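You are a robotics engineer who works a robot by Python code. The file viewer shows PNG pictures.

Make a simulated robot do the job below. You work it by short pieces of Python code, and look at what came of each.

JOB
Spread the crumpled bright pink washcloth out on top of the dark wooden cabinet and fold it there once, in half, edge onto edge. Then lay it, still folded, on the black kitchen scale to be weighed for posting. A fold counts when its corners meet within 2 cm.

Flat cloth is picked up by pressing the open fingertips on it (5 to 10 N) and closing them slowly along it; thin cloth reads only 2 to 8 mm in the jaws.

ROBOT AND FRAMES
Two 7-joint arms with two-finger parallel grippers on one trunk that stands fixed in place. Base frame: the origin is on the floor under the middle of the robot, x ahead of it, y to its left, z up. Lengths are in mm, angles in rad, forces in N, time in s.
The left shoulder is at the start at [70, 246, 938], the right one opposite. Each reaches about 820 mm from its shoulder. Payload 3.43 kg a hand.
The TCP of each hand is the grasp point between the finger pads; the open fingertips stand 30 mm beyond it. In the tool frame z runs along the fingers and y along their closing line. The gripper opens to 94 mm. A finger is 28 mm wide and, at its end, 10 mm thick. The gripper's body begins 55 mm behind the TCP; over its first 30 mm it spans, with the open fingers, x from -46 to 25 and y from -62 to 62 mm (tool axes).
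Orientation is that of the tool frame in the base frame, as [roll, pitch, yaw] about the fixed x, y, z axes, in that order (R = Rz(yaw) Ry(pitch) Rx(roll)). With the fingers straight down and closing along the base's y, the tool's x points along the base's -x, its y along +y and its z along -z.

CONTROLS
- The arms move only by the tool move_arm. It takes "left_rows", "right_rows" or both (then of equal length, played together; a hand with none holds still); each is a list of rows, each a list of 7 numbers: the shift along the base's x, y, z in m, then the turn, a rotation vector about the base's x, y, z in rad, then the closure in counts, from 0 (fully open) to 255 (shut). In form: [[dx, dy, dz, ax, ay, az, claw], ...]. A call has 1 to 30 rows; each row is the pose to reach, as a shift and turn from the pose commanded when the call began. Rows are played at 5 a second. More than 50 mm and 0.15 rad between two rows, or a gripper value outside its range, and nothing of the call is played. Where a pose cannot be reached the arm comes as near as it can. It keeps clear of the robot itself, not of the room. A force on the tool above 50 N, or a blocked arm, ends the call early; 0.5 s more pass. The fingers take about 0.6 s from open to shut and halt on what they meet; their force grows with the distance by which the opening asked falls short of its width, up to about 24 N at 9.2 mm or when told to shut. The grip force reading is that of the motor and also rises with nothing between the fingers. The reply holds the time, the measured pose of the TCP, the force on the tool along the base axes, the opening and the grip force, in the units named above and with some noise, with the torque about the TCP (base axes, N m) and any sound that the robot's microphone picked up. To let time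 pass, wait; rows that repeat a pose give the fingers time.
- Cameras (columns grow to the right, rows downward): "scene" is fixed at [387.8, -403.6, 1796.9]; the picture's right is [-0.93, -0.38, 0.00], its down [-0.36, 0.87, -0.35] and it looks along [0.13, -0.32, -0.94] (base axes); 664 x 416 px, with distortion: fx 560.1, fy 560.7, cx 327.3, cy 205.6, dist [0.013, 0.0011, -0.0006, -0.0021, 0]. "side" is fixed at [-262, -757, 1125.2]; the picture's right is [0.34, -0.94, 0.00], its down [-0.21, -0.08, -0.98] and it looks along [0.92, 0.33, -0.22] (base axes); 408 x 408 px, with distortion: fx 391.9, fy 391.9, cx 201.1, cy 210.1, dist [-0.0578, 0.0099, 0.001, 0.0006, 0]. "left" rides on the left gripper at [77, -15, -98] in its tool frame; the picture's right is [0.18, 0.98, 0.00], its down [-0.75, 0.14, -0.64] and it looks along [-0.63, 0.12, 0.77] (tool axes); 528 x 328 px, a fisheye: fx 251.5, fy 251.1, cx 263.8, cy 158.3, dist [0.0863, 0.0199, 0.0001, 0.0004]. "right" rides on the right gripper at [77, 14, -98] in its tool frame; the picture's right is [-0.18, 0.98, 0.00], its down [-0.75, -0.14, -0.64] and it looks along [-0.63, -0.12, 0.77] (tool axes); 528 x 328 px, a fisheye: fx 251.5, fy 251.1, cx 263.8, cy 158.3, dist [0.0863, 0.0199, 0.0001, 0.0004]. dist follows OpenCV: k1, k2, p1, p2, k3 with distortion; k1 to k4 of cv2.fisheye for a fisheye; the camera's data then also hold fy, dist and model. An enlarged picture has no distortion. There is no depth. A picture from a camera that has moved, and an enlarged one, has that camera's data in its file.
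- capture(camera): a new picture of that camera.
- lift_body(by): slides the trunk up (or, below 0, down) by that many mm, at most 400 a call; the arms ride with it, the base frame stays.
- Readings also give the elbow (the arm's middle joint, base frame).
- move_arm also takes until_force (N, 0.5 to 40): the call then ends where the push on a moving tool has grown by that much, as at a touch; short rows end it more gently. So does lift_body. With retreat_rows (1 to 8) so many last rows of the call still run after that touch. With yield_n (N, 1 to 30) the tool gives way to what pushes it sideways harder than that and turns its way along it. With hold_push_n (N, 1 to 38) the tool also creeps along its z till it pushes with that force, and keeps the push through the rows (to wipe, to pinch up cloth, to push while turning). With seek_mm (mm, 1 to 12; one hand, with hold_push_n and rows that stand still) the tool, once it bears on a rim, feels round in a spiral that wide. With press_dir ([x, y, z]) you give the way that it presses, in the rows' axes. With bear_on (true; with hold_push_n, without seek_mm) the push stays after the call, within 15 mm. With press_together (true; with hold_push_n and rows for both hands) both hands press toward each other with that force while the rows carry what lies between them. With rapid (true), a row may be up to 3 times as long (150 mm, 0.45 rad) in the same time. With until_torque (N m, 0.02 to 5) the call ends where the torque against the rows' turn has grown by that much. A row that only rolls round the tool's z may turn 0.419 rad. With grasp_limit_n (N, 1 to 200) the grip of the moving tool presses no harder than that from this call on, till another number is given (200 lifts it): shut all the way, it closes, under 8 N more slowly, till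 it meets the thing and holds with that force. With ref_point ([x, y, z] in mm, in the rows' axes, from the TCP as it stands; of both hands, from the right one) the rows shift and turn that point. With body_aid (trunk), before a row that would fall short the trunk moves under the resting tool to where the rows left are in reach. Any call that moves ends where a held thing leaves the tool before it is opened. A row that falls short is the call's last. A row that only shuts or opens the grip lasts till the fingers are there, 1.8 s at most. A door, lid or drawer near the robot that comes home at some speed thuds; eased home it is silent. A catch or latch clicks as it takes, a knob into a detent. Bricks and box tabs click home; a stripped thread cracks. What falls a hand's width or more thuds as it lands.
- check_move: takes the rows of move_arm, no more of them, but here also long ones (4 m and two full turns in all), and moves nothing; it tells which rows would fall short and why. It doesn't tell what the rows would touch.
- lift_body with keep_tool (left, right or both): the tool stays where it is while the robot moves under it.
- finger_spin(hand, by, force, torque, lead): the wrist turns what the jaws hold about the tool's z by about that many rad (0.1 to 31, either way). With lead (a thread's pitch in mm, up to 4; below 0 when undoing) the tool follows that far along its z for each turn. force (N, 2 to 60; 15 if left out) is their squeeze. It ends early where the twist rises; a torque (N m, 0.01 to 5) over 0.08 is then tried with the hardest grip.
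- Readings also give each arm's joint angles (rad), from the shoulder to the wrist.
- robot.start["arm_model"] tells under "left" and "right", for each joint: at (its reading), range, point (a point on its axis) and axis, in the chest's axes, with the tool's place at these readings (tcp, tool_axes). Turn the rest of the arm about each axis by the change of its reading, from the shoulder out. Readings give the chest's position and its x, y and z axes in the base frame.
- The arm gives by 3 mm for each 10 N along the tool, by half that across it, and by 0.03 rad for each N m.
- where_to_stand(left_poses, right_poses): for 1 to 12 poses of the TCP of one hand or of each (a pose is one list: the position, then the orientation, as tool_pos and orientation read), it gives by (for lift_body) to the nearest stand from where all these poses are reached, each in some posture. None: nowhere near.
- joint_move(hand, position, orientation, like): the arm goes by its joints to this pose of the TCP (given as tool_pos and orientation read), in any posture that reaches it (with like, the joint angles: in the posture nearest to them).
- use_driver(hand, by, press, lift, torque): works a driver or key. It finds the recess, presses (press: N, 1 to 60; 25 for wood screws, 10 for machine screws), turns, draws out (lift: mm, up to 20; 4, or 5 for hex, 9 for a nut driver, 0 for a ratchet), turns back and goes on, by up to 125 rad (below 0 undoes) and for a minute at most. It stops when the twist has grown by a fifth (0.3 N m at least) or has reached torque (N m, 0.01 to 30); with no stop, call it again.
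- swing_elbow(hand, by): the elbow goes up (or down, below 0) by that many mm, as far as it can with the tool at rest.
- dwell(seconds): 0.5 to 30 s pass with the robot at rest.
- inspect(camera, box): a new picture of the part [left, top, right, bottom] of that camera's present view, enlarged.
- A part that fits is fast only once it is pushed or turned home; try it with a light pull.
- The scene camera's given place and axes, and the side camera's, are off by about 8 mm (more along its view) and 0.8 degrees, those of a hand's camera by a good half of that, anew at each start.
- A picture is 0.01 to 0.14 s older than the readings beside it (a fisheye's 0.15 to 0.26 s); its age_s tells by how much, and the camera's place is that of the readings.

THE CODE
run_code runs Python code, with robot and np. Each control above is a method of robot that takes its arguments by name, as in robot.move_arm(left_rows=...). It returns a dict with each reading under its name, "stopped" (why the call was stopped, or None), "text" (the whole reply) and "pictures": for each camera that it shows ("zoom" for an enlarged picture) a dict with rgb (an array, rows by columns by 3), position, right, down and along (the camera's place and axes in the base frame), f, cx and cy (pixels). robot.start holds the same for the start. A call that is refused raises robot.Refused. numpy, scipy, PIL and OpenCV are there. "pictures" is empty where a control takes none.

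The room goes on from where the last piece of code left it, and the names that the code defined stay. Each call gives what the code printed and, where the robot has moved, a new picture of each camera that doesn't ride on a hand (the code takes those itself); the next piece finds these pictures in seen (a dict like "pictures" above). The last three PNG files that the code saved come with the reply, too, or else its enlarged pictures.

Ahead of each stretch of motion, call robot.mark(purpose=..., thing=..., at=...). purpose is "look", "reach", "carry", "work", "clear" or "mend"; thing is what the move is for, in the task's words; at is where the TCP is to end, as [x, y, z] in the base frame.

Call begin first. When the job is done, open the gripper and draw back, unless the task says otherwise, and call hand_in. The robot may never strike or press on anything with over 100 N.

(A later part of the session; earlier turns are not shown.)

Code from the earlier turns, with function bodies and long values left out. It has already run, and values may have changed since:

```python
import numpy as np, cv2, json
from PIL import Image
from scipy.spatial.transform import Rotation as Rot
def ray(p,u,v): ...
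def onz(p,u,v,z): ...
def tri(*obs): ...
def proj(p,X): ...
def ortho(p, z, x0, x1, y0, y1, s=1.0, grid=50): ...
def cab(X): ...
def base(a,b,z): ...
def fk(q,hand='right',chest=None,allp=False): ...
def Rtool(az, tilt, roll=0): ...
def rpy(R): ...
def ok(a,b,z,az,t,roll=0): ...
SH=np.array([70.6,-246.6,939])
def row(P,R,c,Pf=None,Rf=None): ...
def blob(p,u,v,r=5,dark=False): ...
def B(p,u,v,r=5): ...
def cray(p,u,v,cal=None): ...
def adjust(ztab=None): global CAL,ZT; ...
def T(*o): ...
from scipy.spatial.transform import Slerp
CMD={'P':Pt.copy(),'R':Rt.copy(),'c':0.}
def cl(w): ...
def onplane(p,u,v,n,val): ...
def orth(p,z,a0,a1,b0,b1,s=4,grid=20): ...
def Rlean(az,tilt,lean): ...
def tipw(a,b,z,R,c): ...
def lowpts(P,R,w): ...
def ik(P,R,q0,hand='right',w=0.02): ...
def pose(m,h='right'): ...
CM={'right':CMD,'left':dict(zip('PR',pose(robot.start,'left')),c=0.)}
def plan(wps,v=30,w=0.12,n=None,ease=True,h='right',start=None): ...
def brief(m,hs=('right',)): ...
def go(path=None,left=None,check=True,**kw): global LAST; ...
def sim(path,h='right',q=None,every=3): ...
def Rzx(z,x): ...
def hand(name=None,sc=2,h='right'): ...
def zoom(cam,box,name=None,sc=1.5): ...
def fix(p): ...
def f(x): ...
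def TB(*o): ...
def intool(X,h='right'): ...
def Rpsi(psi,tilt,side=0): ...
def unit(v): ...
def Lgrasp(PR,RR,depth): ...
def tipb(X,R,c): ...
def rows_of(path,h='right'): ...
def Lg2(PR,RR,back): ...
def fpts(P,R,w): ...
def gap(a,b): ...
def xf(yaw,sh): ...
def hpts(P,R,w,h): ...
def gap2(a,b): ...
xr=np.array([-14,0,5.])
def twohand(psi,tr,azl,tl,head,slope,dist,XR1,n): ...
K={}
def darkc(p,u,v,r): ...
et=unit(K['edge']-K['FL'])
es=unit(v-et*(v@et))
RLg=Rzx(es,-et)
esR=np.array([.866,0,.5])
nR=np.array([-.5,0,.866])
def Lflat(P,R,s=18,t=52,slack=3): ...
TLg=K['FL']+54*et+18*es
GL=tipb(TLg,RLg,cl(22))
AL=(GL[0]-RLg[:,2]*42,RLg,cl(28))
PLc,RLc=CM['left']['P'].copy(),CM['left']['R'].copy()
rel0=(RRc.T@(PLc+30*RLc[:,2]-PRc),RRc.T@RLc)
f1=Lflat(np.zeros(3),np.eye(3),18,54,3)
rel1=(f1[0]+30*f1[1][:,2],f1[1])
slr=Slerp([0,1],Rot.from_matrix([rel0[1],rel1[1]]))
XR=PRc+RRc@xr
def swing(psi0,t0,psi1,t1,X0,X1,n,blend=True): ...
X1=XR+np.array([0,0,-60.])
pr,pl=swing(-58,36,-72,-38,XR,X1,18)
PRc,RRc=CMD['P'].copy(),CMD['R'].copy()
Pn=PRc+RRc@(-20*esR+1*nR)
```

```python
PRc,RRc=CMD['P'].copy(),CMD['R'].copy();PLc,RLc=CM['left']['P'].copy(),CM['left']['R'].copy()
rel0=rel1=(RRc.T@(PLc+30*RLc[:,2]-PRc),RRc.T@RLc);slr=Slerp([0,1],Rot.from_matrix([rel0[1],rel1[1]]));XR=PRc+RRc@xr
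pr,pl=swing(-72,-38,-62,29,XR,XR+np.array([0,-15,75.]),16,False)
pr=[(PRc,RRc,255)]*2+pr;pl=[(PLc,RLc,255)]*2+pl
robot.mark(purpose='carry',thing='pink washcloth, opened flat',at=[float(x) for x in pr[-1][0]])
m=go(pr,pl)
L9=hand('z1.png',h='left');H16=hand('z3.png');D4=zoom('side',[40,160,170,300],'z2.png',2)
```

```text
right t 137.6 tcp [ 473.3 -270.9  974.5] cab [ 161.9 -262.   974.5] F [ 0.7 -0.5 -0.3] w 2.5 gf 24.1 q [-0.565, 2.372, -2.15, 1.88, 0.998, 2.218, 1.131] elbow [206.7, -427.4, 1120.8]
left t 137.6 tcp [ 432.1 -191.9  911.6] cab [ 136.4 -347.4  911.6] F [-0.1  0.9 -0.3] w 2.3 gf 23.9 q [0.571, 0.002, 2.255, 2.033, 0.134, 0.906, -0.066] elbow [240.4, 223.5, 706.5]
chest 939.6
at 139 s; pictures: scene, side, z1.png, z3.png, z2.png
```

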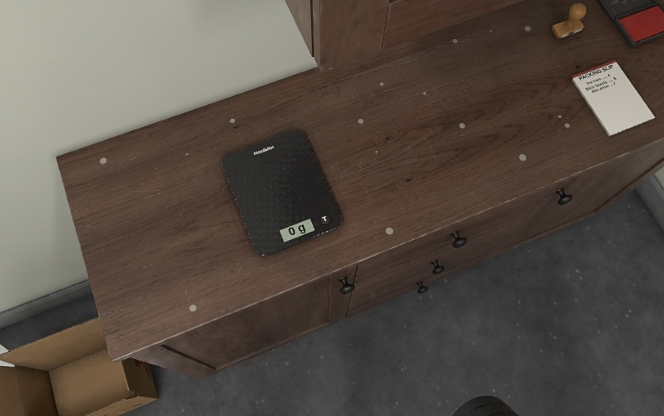

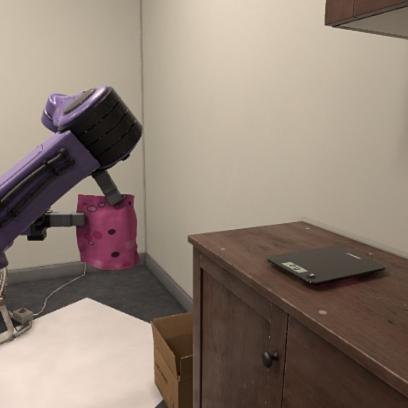

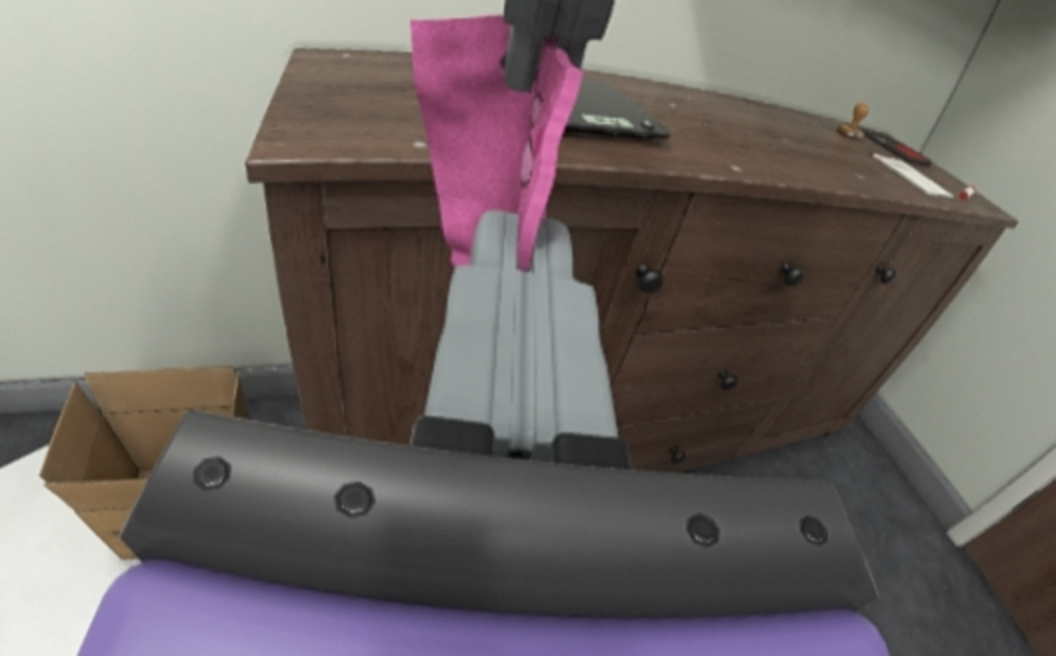

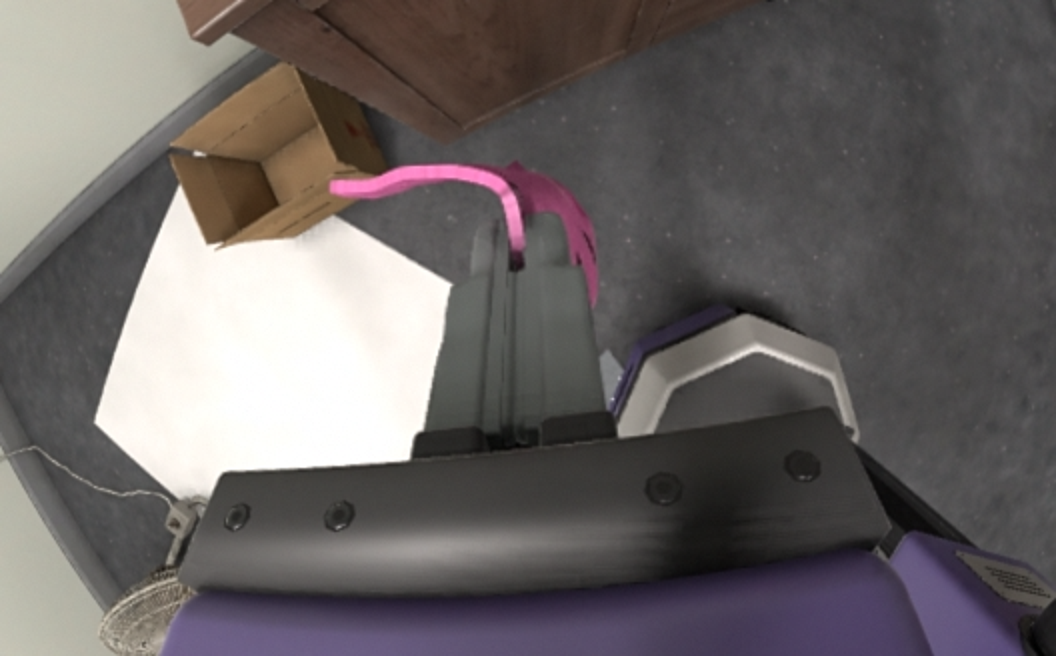

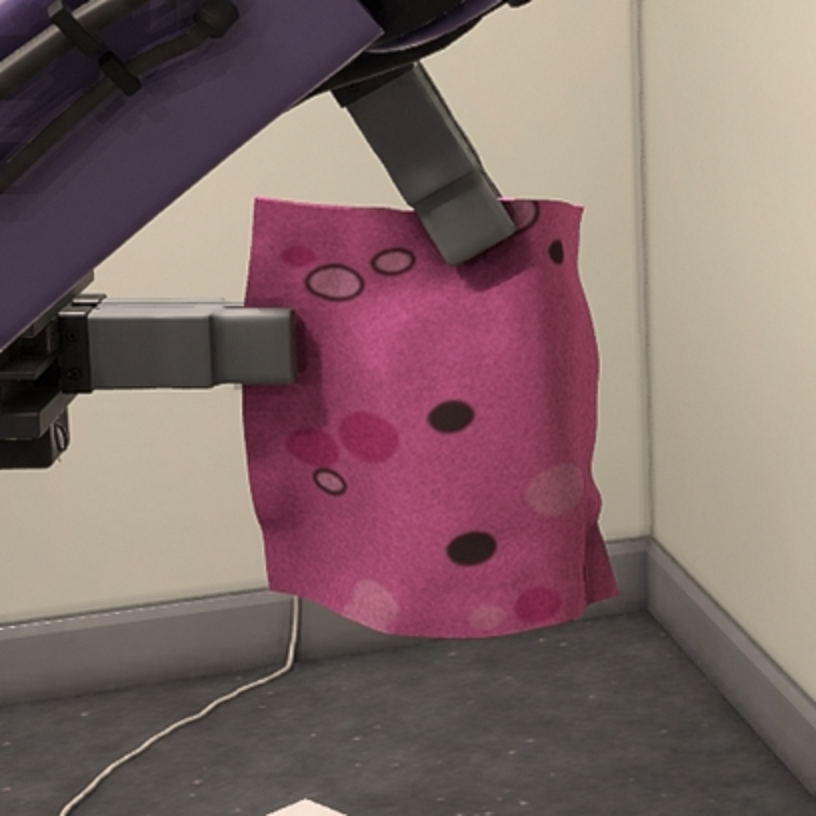

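```python
PLc,RLc=CM['left']['P'].copy(),CM['left']['R'].copy()
Bdir=-CMD['R'][:,1];piv=CMD['P']+CMD['R']@xr
Q=Rot.from_euler('z',-18,degrees=True).as_matrix();P1=piv+Q@(PLc-piv);R1=Q@RLc;print((P1-PLc)@Bdir)
pl=plan([(P1,R1,255)],n=3,h='left')+[(P1,R1,cl(16))]
pl+=plan([(P1-R1[:,2]*45,R1,cl(30)),(P1-R1[:,2]*170+[0,0,20],R1,cl(60))],v=28,h='left',start=pl[-1])
robot.mark(purpose='clear',thing='left edge of the pink washcloth, left hand',at=[float(x) for x in pl[-1][0]])
m=go(None,pl)
L9=hand('z1.png',h='left');H16=hand('z3.png');D4=zoom('side',[40,160,170,300],'z2.png',2)
```

```text
23.76743224955057
right t 142.6 tcp [ 473.2 -270.8  974.5] cab [ 161.9 -262.1  974.5] F [-0.4 -0.1 -0.2] w 2.5 gf 24.1 q [-0.565, 2.372, -2.15, 1.88, 0.998, 2.218, 1.129] elbow [201.8, -429.6, 1117.4]
left t 142.6 tcp [426.9 -18.9 936.4] cab [  19.6 -475.1  936.4] F [ 0.6  0.2 -1. ] w 60.1 gf 0.1 q [0.852, 0.84, 2.32, 2.229, 1.691, 0.552, -0.634] elbow [240.7, 448.3, 816.2]
chest 939.2
at 143 s; pictures: scene, side, z1.png, z3.png, z2.png
```

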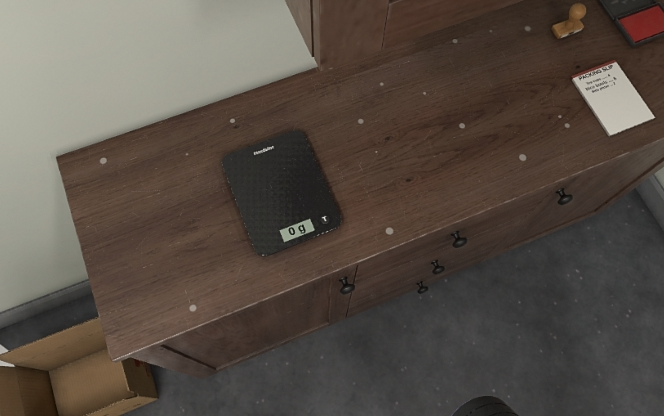

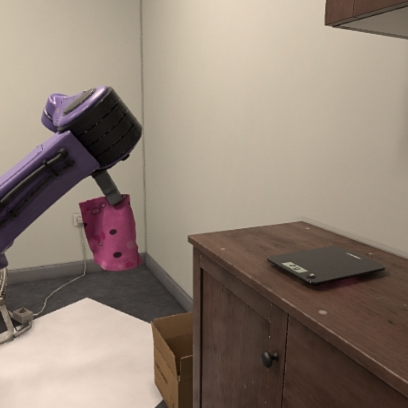

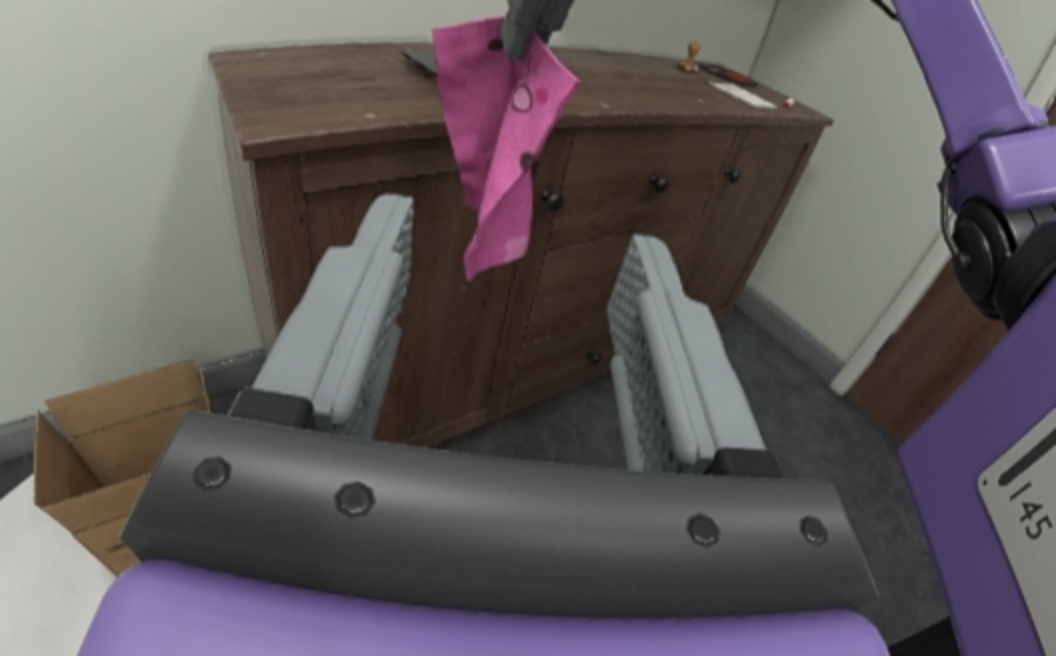

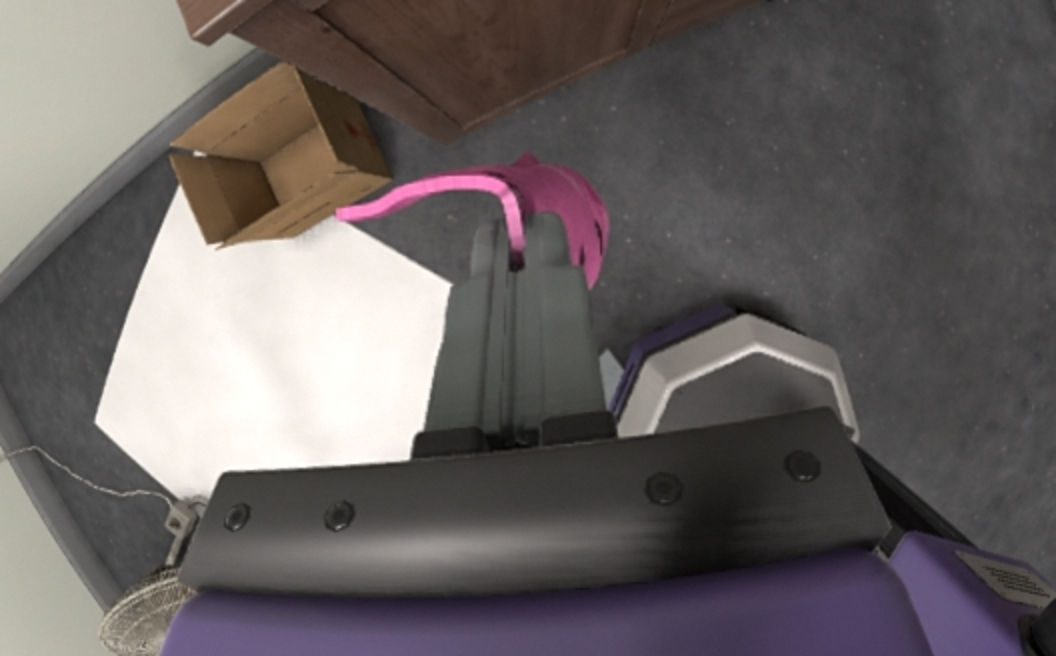

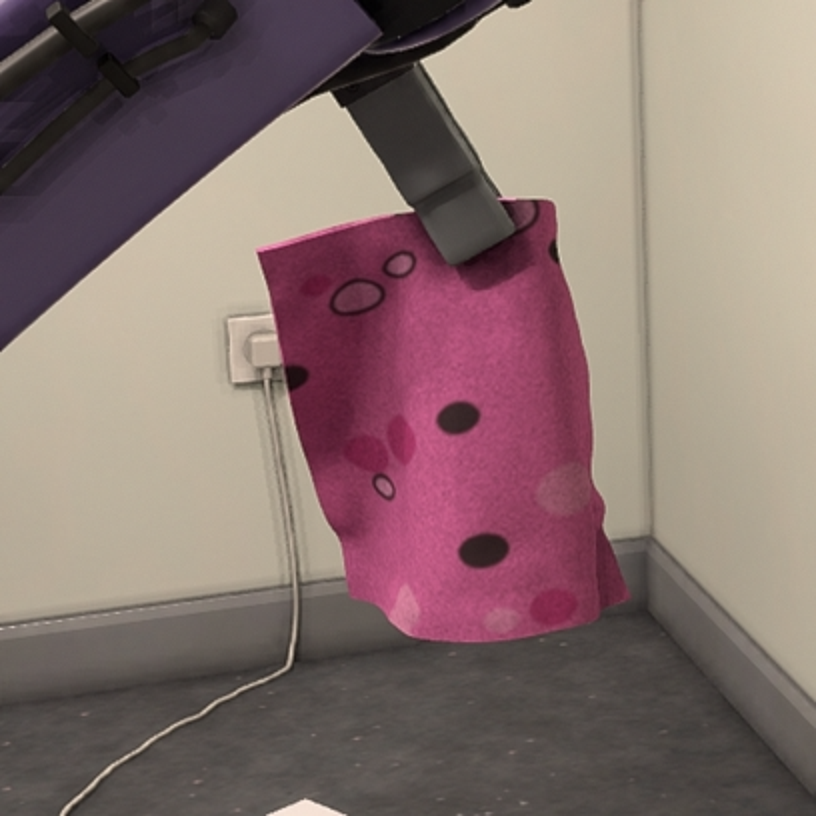

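```python
AZ=13;uu=np.array([np.cos(np.radians(AZ)),-np.sin(np.radians(AZ))]);END=np.array([668,94.])
def layw(p,h,lean,tilt=30): ab=END-(165-p)*uu; return tipw(ab[0],ab[1],797+h,Rlean(AZ,tilt,lean),255)
carry=[tipw(370,-95,985,Rtool(2,31),255),tipw(470,70,985,Rtool(10,33),255),layw(0,166,0,33)]
lay=[layw(24,140,4,32),layw(56,112,9,31),layw(90,80,17),layw(122,52,25),layw(148,29,32),layw(165,18,36)]
p1=plan(carry,v=30,w=0.1);p2=plan(lay,v=15,start=p1[-1]);print(len(p1),len(p2))
print(robot.check_move(right_rows=rows_of(p1[1::2]+p2))['text'])
q=sim(p1+p2,every=4);print(lowpts(*p2[-1][:2],3))
for P,R,c in p2[::4]+p2[-1:]: print(round(np.linalg.norm(P-190*R[:,2]-SH)),end=' ')
```

```text
19 17
every row is in reach
0 [ 466. -289.  978.] [-0.53  2.28 -2.16  1.92  0.95  2.25  1.07] dq 0.09 e 0.0 elbow [ 190. -450. 1110.]
4 [ 439. -390.  998.] [-0.4   1.94 -2.19  1.99  0.63  2.44  0.6 ] dq 0.14 e 0.0 elbow [ 136. -508. 1050.]
8 [ 430. -511. 1011.] [-0.33  1.67 -2.17  1.86  0.35  2.49  0.06] dq 0.11 e 0.0 elbow [ 104. -532.  985.]
12 [ 453. -635. 1011.] [-0.37  1.7  -2.21  1.48  0.43  2.19 -0.  ] dq 0.12 e 0.0 elbow [ 110. -530.  990.]
16 [ 482. -740. 1005.] [-0.56  1.92 -2.27  0.94  0.78  1.79  0.  ] dq 0.14 e 0.0 elbow [ 151. -511. 1032.]
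20 [ 478. -788.  972.] [-0.69  1.97 -2.3   0.7   1.    1.61 -0.03] dq 0.04 e 0.0 elbow [ 170. -505. 1029.]
24 [ 442. -810.  936.] [-0.59  1.77 -2.27  0.81  0.96  1.58 -0.04] dq 0.05 e 0.0 elbow [ 132. -526.  996.]
28 [ 400. -836.  894.] [-0.5   1.58 -2.21  0.83  0.98  1.55 -0.12] dq 0.05 e 0.0 elbow [  99. -536.  953.]
32 [ 362. -859.  856.] [-0.45  1.44 -2.14  0.76  1.07  1.5  -0.24] dq 0.04 e 0.0 elbow [  80. -537.  921.]
35 [ 338. -874.  836.] [-0.44  1.42 -2.14  0.63  1.21  1.49 -0.37] dq 0.05 e 0.0 elbow [  78. -537.  917.]
{'tipL': [660.0, 83.0, 810.0], 'tipR': [670.0, 81.0, 803.0], 'body': [737.0, 12.0, 828.0], 'cam': [766.0, 62.0, 895.0]}
610 600 595 599 612 612
at 143 s; pictures: scene, side
```

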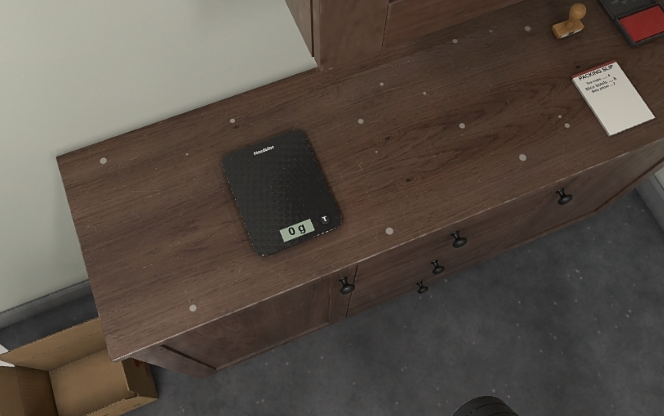

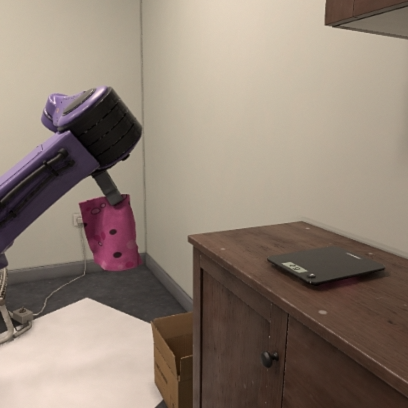

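```python
robot.mark(purpose='carry',thing='pink washcloth to the cabinet top',at=[float(x) for x in p1[-1][0]])
m=go(p1)
if m is not None and not m['stopped']:
    robot.mark(purpose='work',thing='spread the pink washcloth on the cabinet',at=[float(x) for x in p2[-1][0]])
    m=go(p2)
H17=hand('z1.png');S4=zoom('scene',[340,110,480,230],'z2.png',2);D4=zoom('side',[320,240,408,350],'z3.png',2)
```

```text
right t 148.2 tcp [ 489.5 -782.7  987.7] cab [506.9 116.4 987.7] F [ 0.7 -0.5  0. ] w 2.5 gf 24.6 q [-0.803, 2.005, -2.07, 0.665, 0.813, 1.693, -0.082] elbow [183.2, -498.7, 1029.7]
chest 941.7 
right t 153.1 tcp [ 338.3 -875.1  838.2] cab [679.8  77.3 838.2] F [ 0.1 -0.5  0.2] w 2.5 gf 24.5 q [-0.646, 1.405, -1.97, 0.702, 1.244, 1.464, -0.332] elbow [65.5, -534.7, 914.6]
chest 941.7
at 153 s; pictures: scene, side, z1.png, z2.png, z3.png
```

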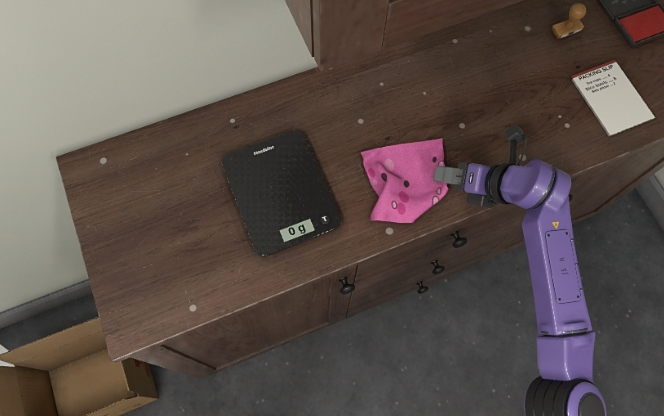

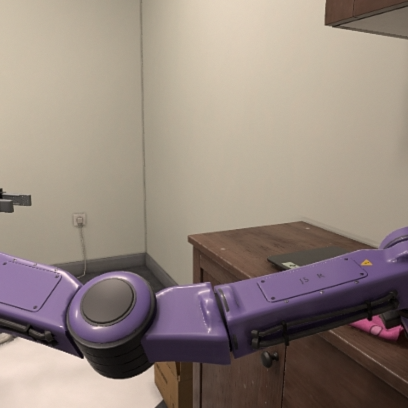

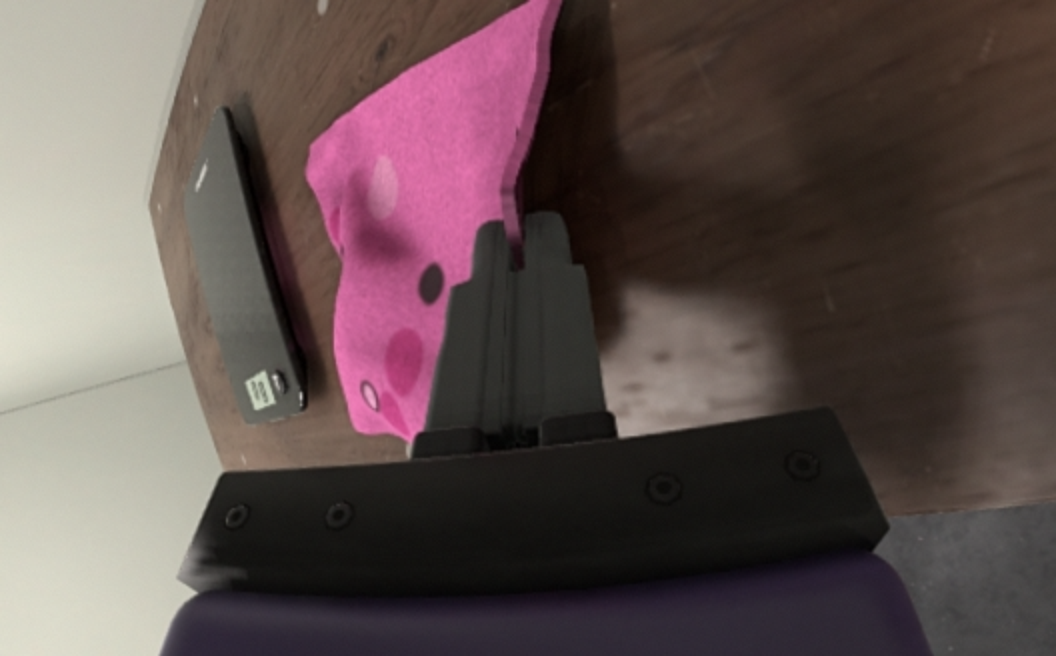

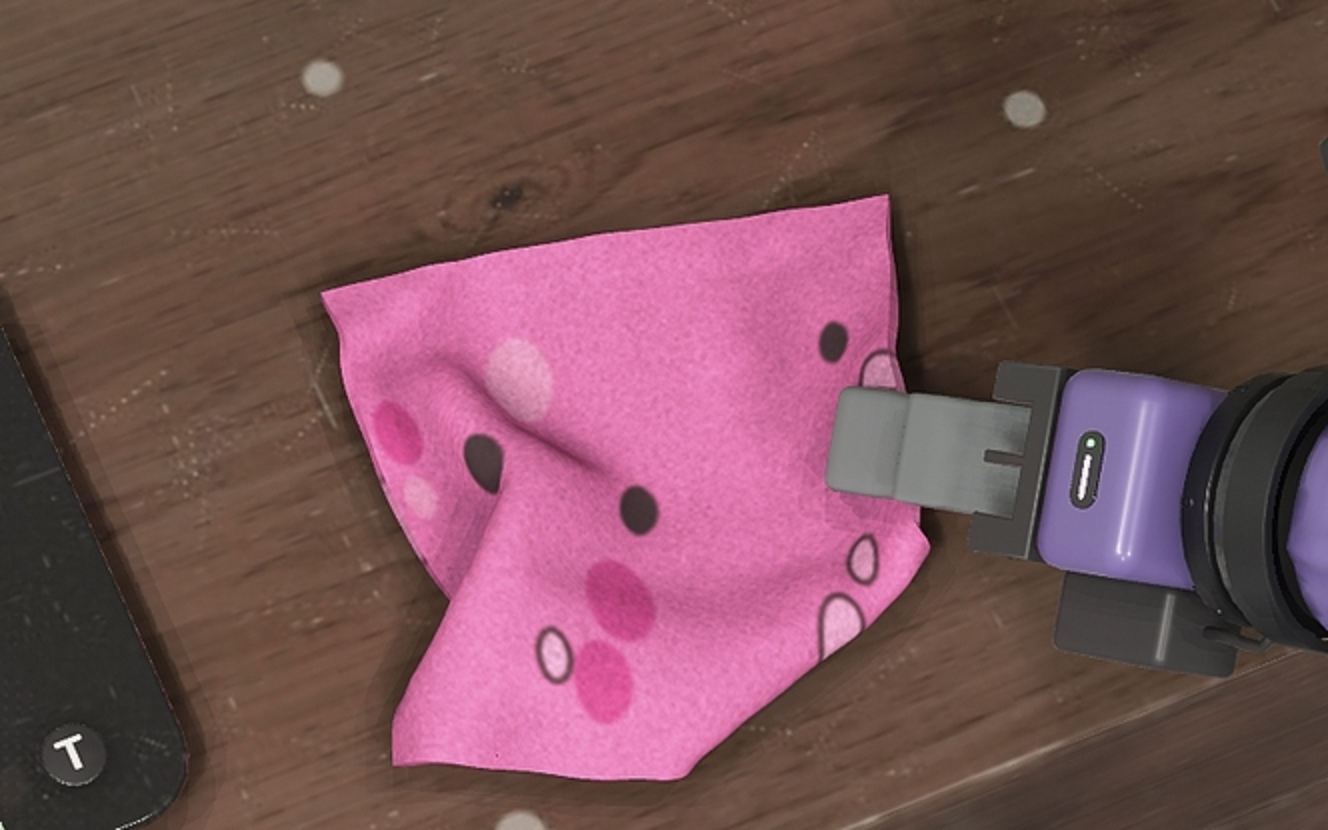

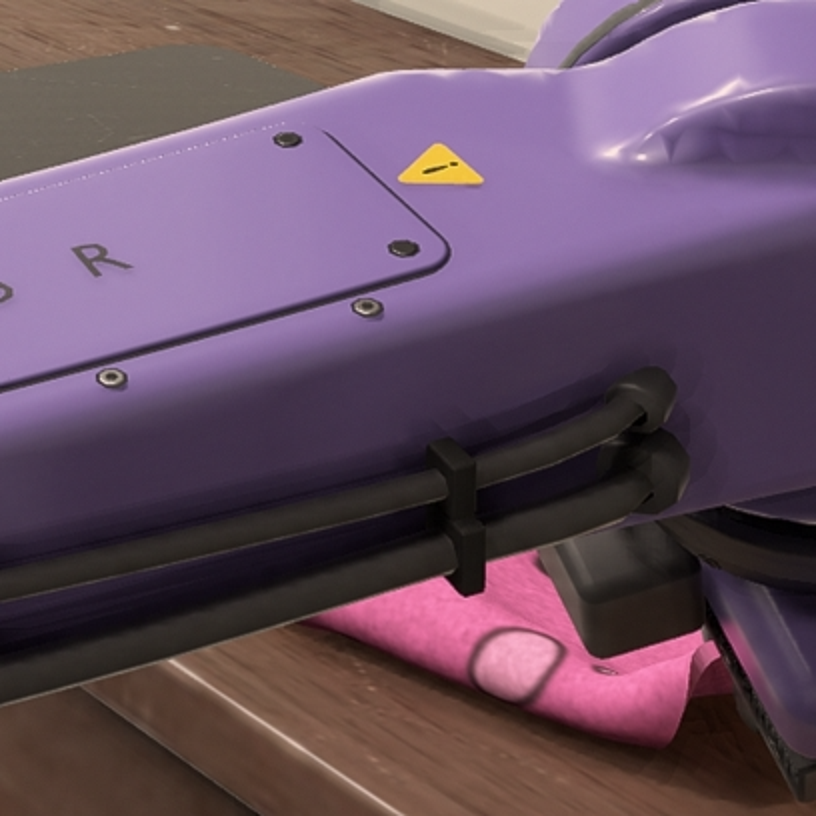

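```python
Image.fromarray(orth(S4,803,470,740,-20,220)).save('z1.png')
S5=zoom('scene',[355,155,425,228],'z2.png',2.2);HZ=zoom('right',[140,50,260,235],'z3.png',2)
```

```text
at 153 s; pictures: z1.png, z2.png, z3.png
```

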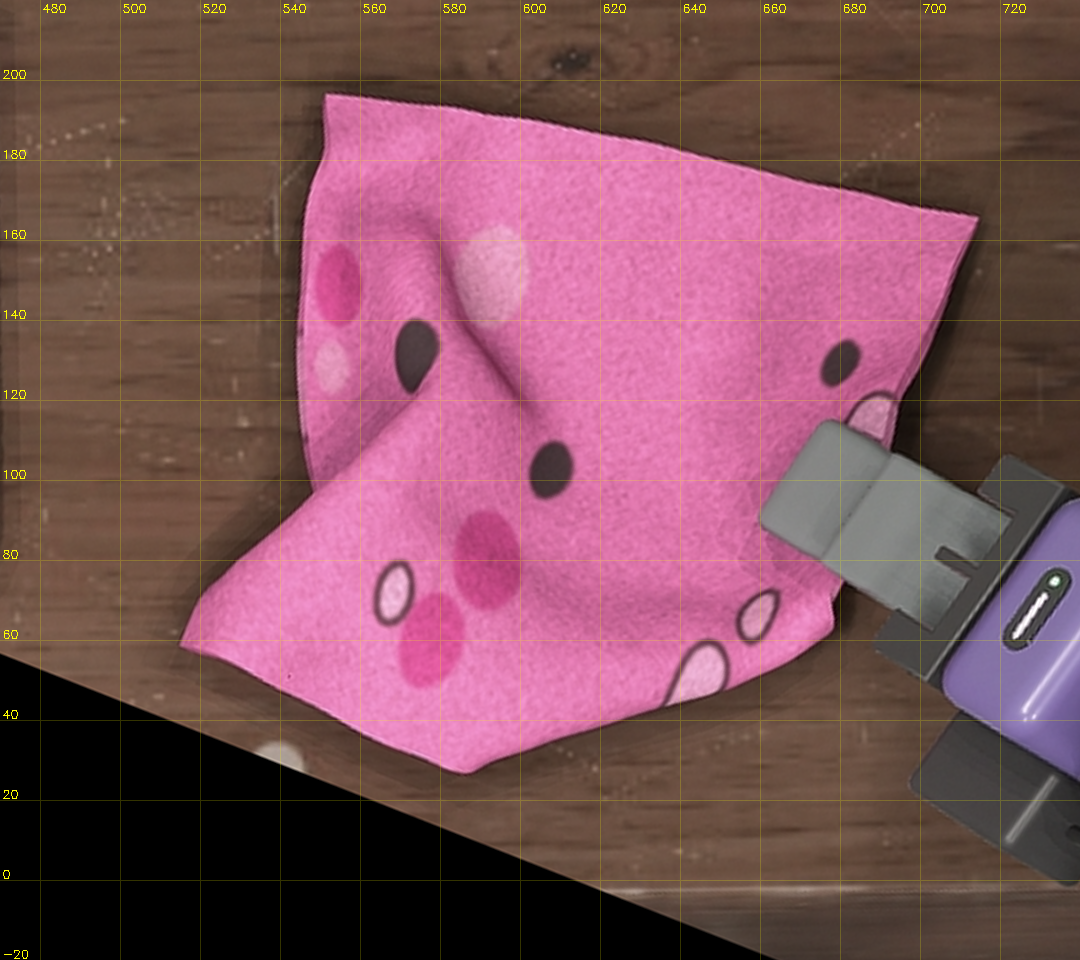

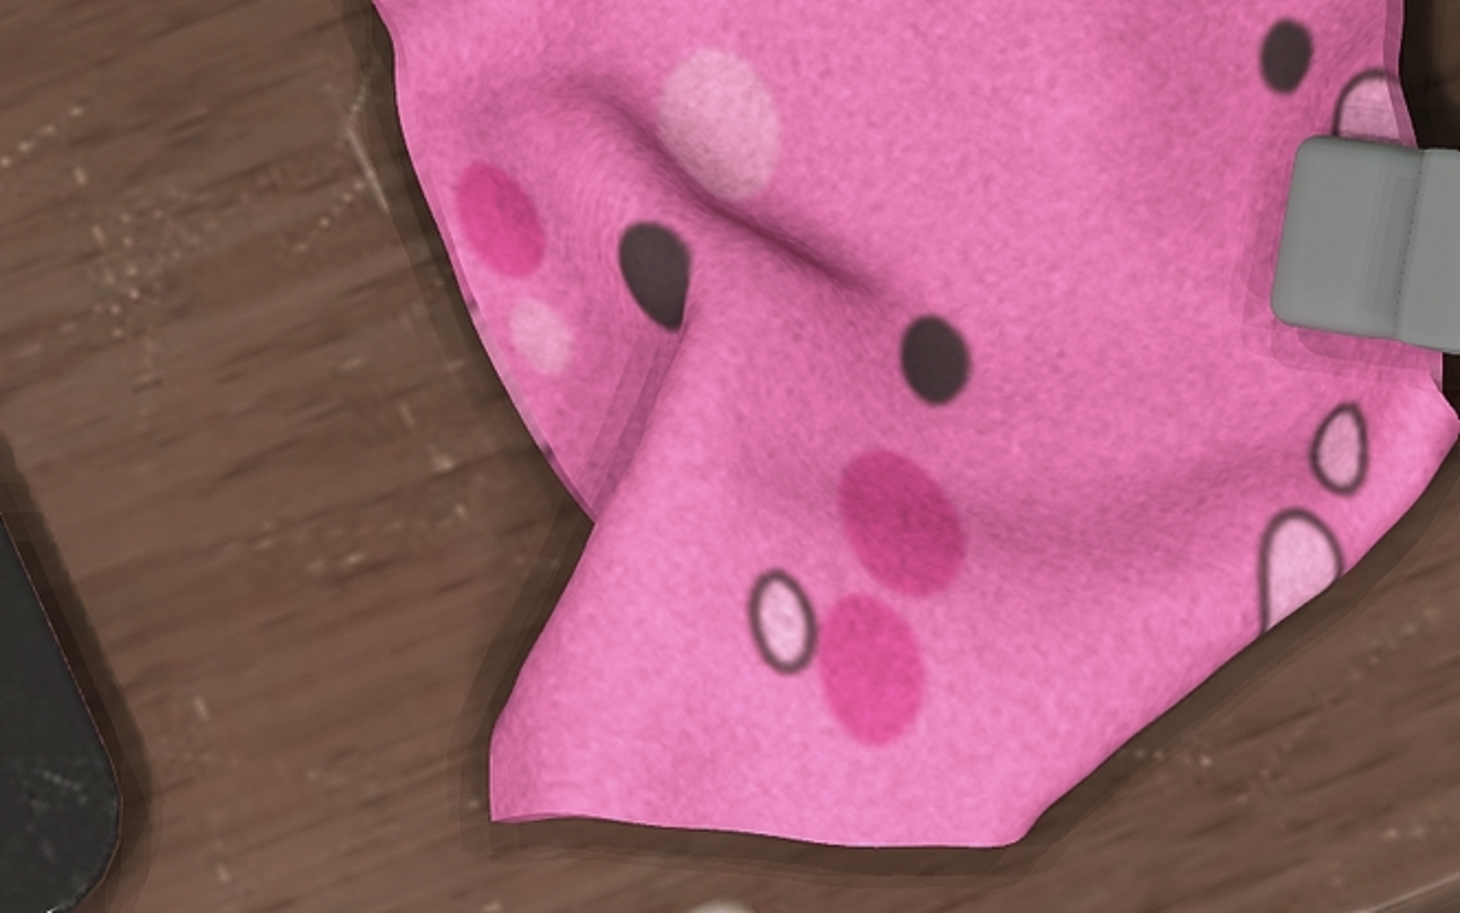

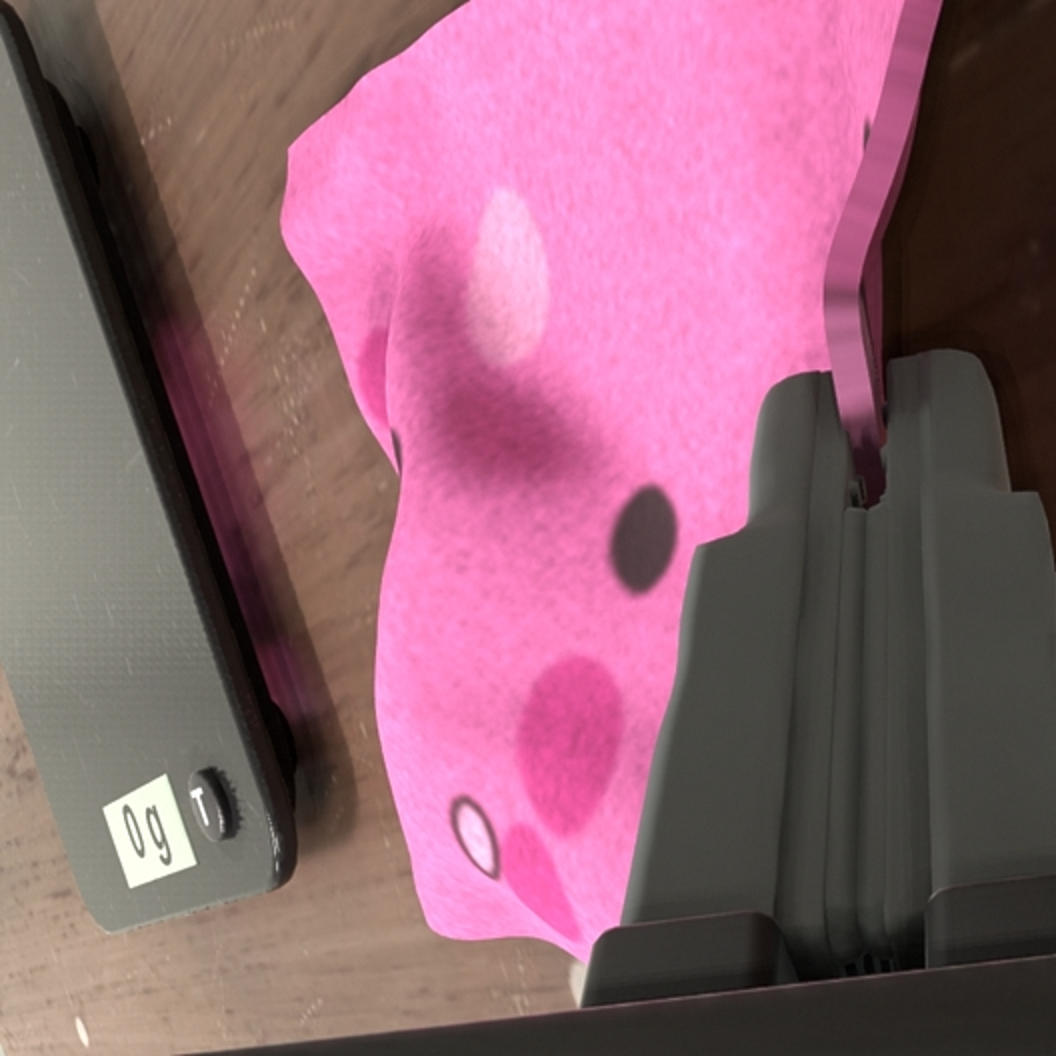

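```python
wp=[tipw(660,78,850,Rlean(17,24,34),255),tipw(655,48,880,Rlean(24,14,32),255)]
p=plan(wp,v=16,w=0.08)
robot.mark(purpose='mend',thing='free the tucked corner of the pink washcloth',at=[float(x) for x in p[-1][0]])
m=go(p)
L9=hand(h='left');c=proj(fix(L9),base(620,60,840))[0];print(c)
LZ=zoom('left',[c[0]-45,max(0,c[1]-35),c[0]+45,c[1]+35],'z1.png',1.8);S4=zoom('scene',[340,120,480,250],'z2.png',2);D4=zoom('side',[320,250,408,370],'z3.png',2)
```

```text
right t 155.1 tcp [ 318.9 -835.3  904.8] cab [665.9  35.2 904.8] F [-0.5  0.5 -0.4] w 2.5 gf 24.6 q [-0.656, 1.48, -1.716, 0.763, 0.749, 1.972, -0.293] elbow [71.1, -537.5, 936.2]
chest 941.7 
[317.96946573  37.22750216]
at 155 s; pictures: scene, side, z1.png, z2.png, z3.png
```

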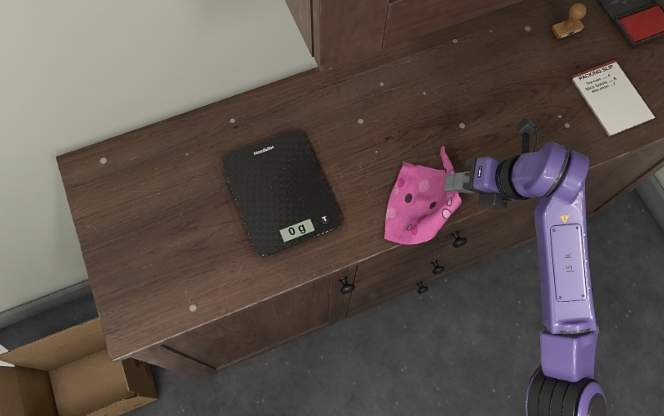

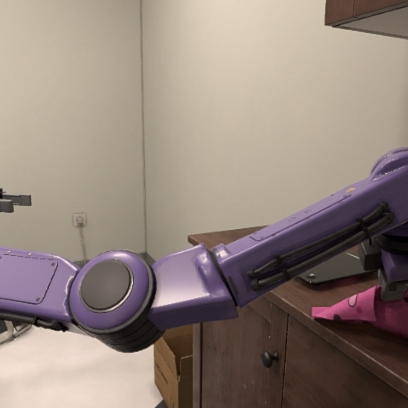

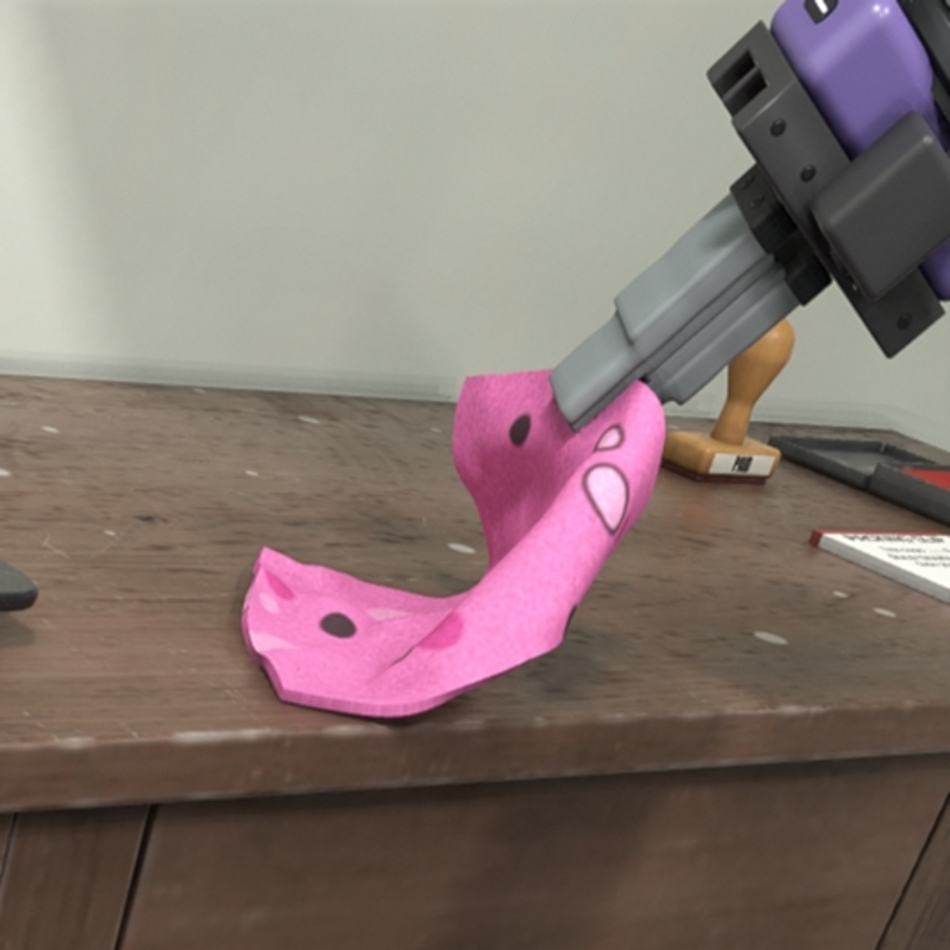

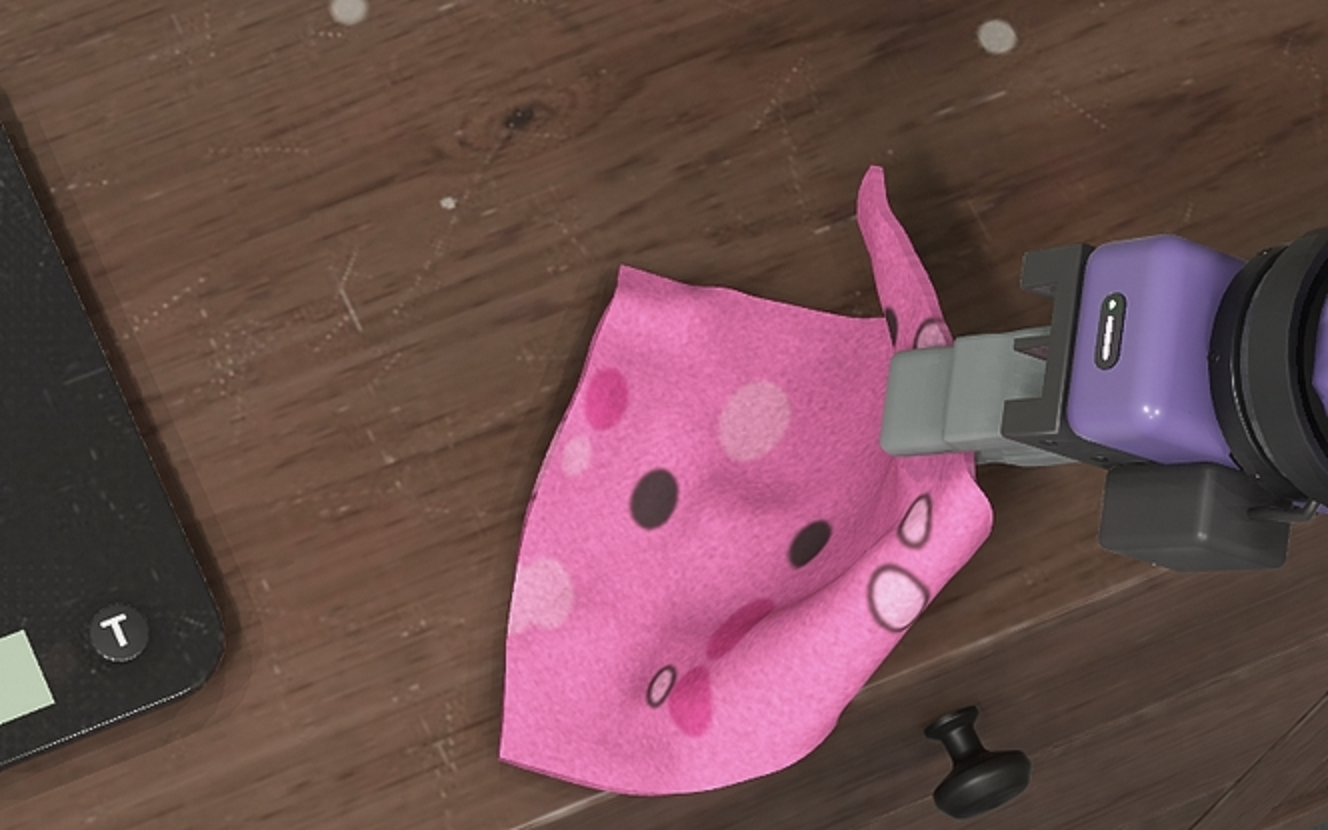

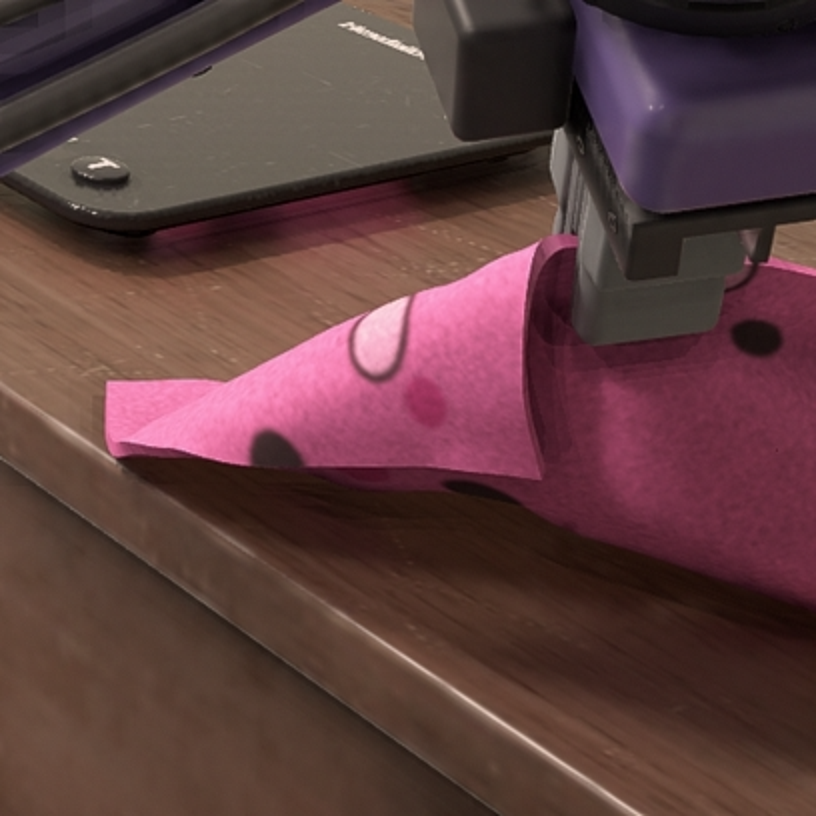

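```python
ps=zoom('scene',[340,110,480,240],'s.png',1)
pd=zoom('side',[320,250,408,370],'d.png',1)
ph=hand('h.png')
print(LAST['text'])
```

```text
time: 155.1
left_tool_pos: [427.2, -19.3, 936.3]
left_orientation: [-3.119, -1.55, -1.417]
left_force: [0.7, 0.2, 0.7]
left_torque: [-0.01, 0.01, 0.0]
left_grip_width: 60.1
left_gripper_force: 0.0
left_joint angles: [0.85, 0.84, 2.32, 2.229, 1.693, 0.552, -0.639]
left_elbow: [240.1, 444.3, 816.2]
right_tool_pos: [318.9, -835.3, 904.8]
right_orientation: [-2.568, -0.219, -1.346]
right_force: [-0.5, 0.5, -0.4]
right_torque: [-0.07, 0.02, 0.04]
right_grip_width: 2.5
right_gripper_force: 24.6
right_joint angles: [-0.656, 1.48, -1.716, 0.763, 0.749, 1.972, -0.293]
right_elbow: [71.1, -537.5, 936.2]
right joints allow a turn about the tool's z of: [3.316, -2.618]
trunk travel left (down, up): [-519.0, 321.0]
chest position: [-0.8, -6.3, 941.7]
chest axes: [[1.0, 0.0, 0.0], [0.0, 1.0, 0.0069], [0.0, -0.0069, 1.0]]
at 155 s; pictures: s.png, d.png, h.png
```

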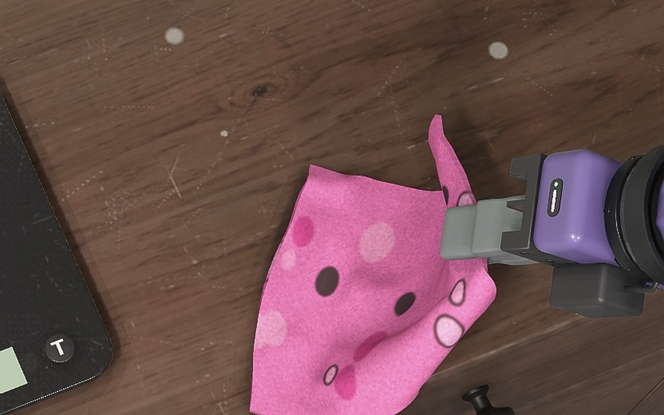

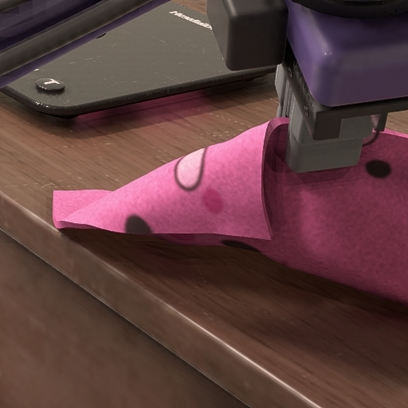

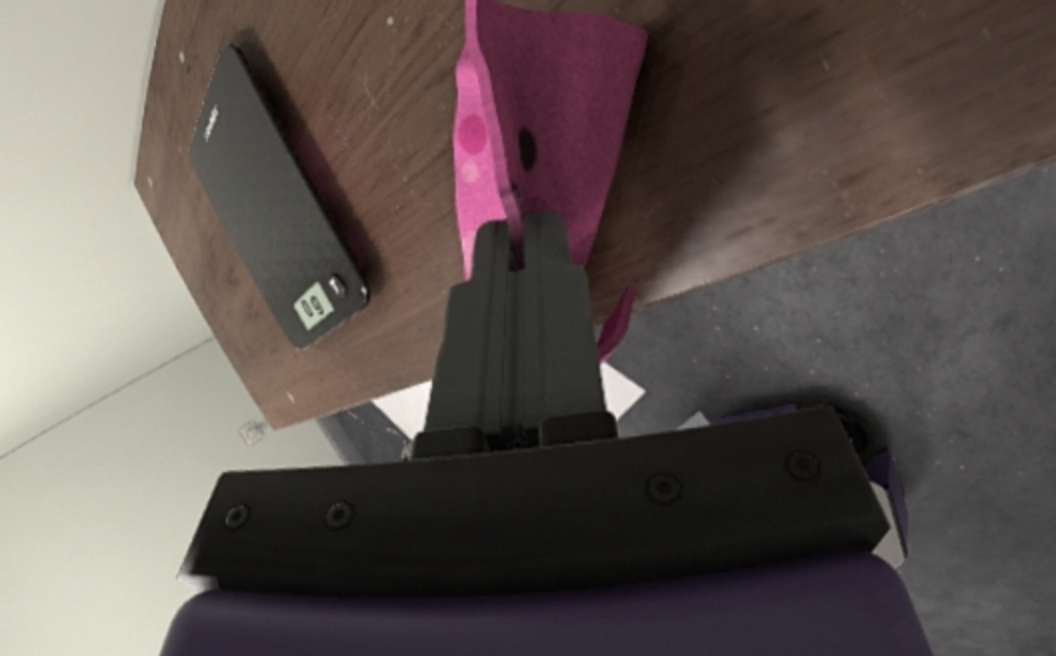

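```python
ps=zoom('scene',[350,130,480,260],'s.png',2)
pd=zoom('side',[318,262,408,352],'d.png',2)
pl=zoom('left',[258,0,378,75],'l.png',2)
print(ps['rgb'].shape,pd['rgb'].shape,pl['rgb'].shape)
```

```text
(415, 664, 3) (408, 408, 3) (528, 528, 3)
at 155 s; pictures: s.png, d.png, l.png
```

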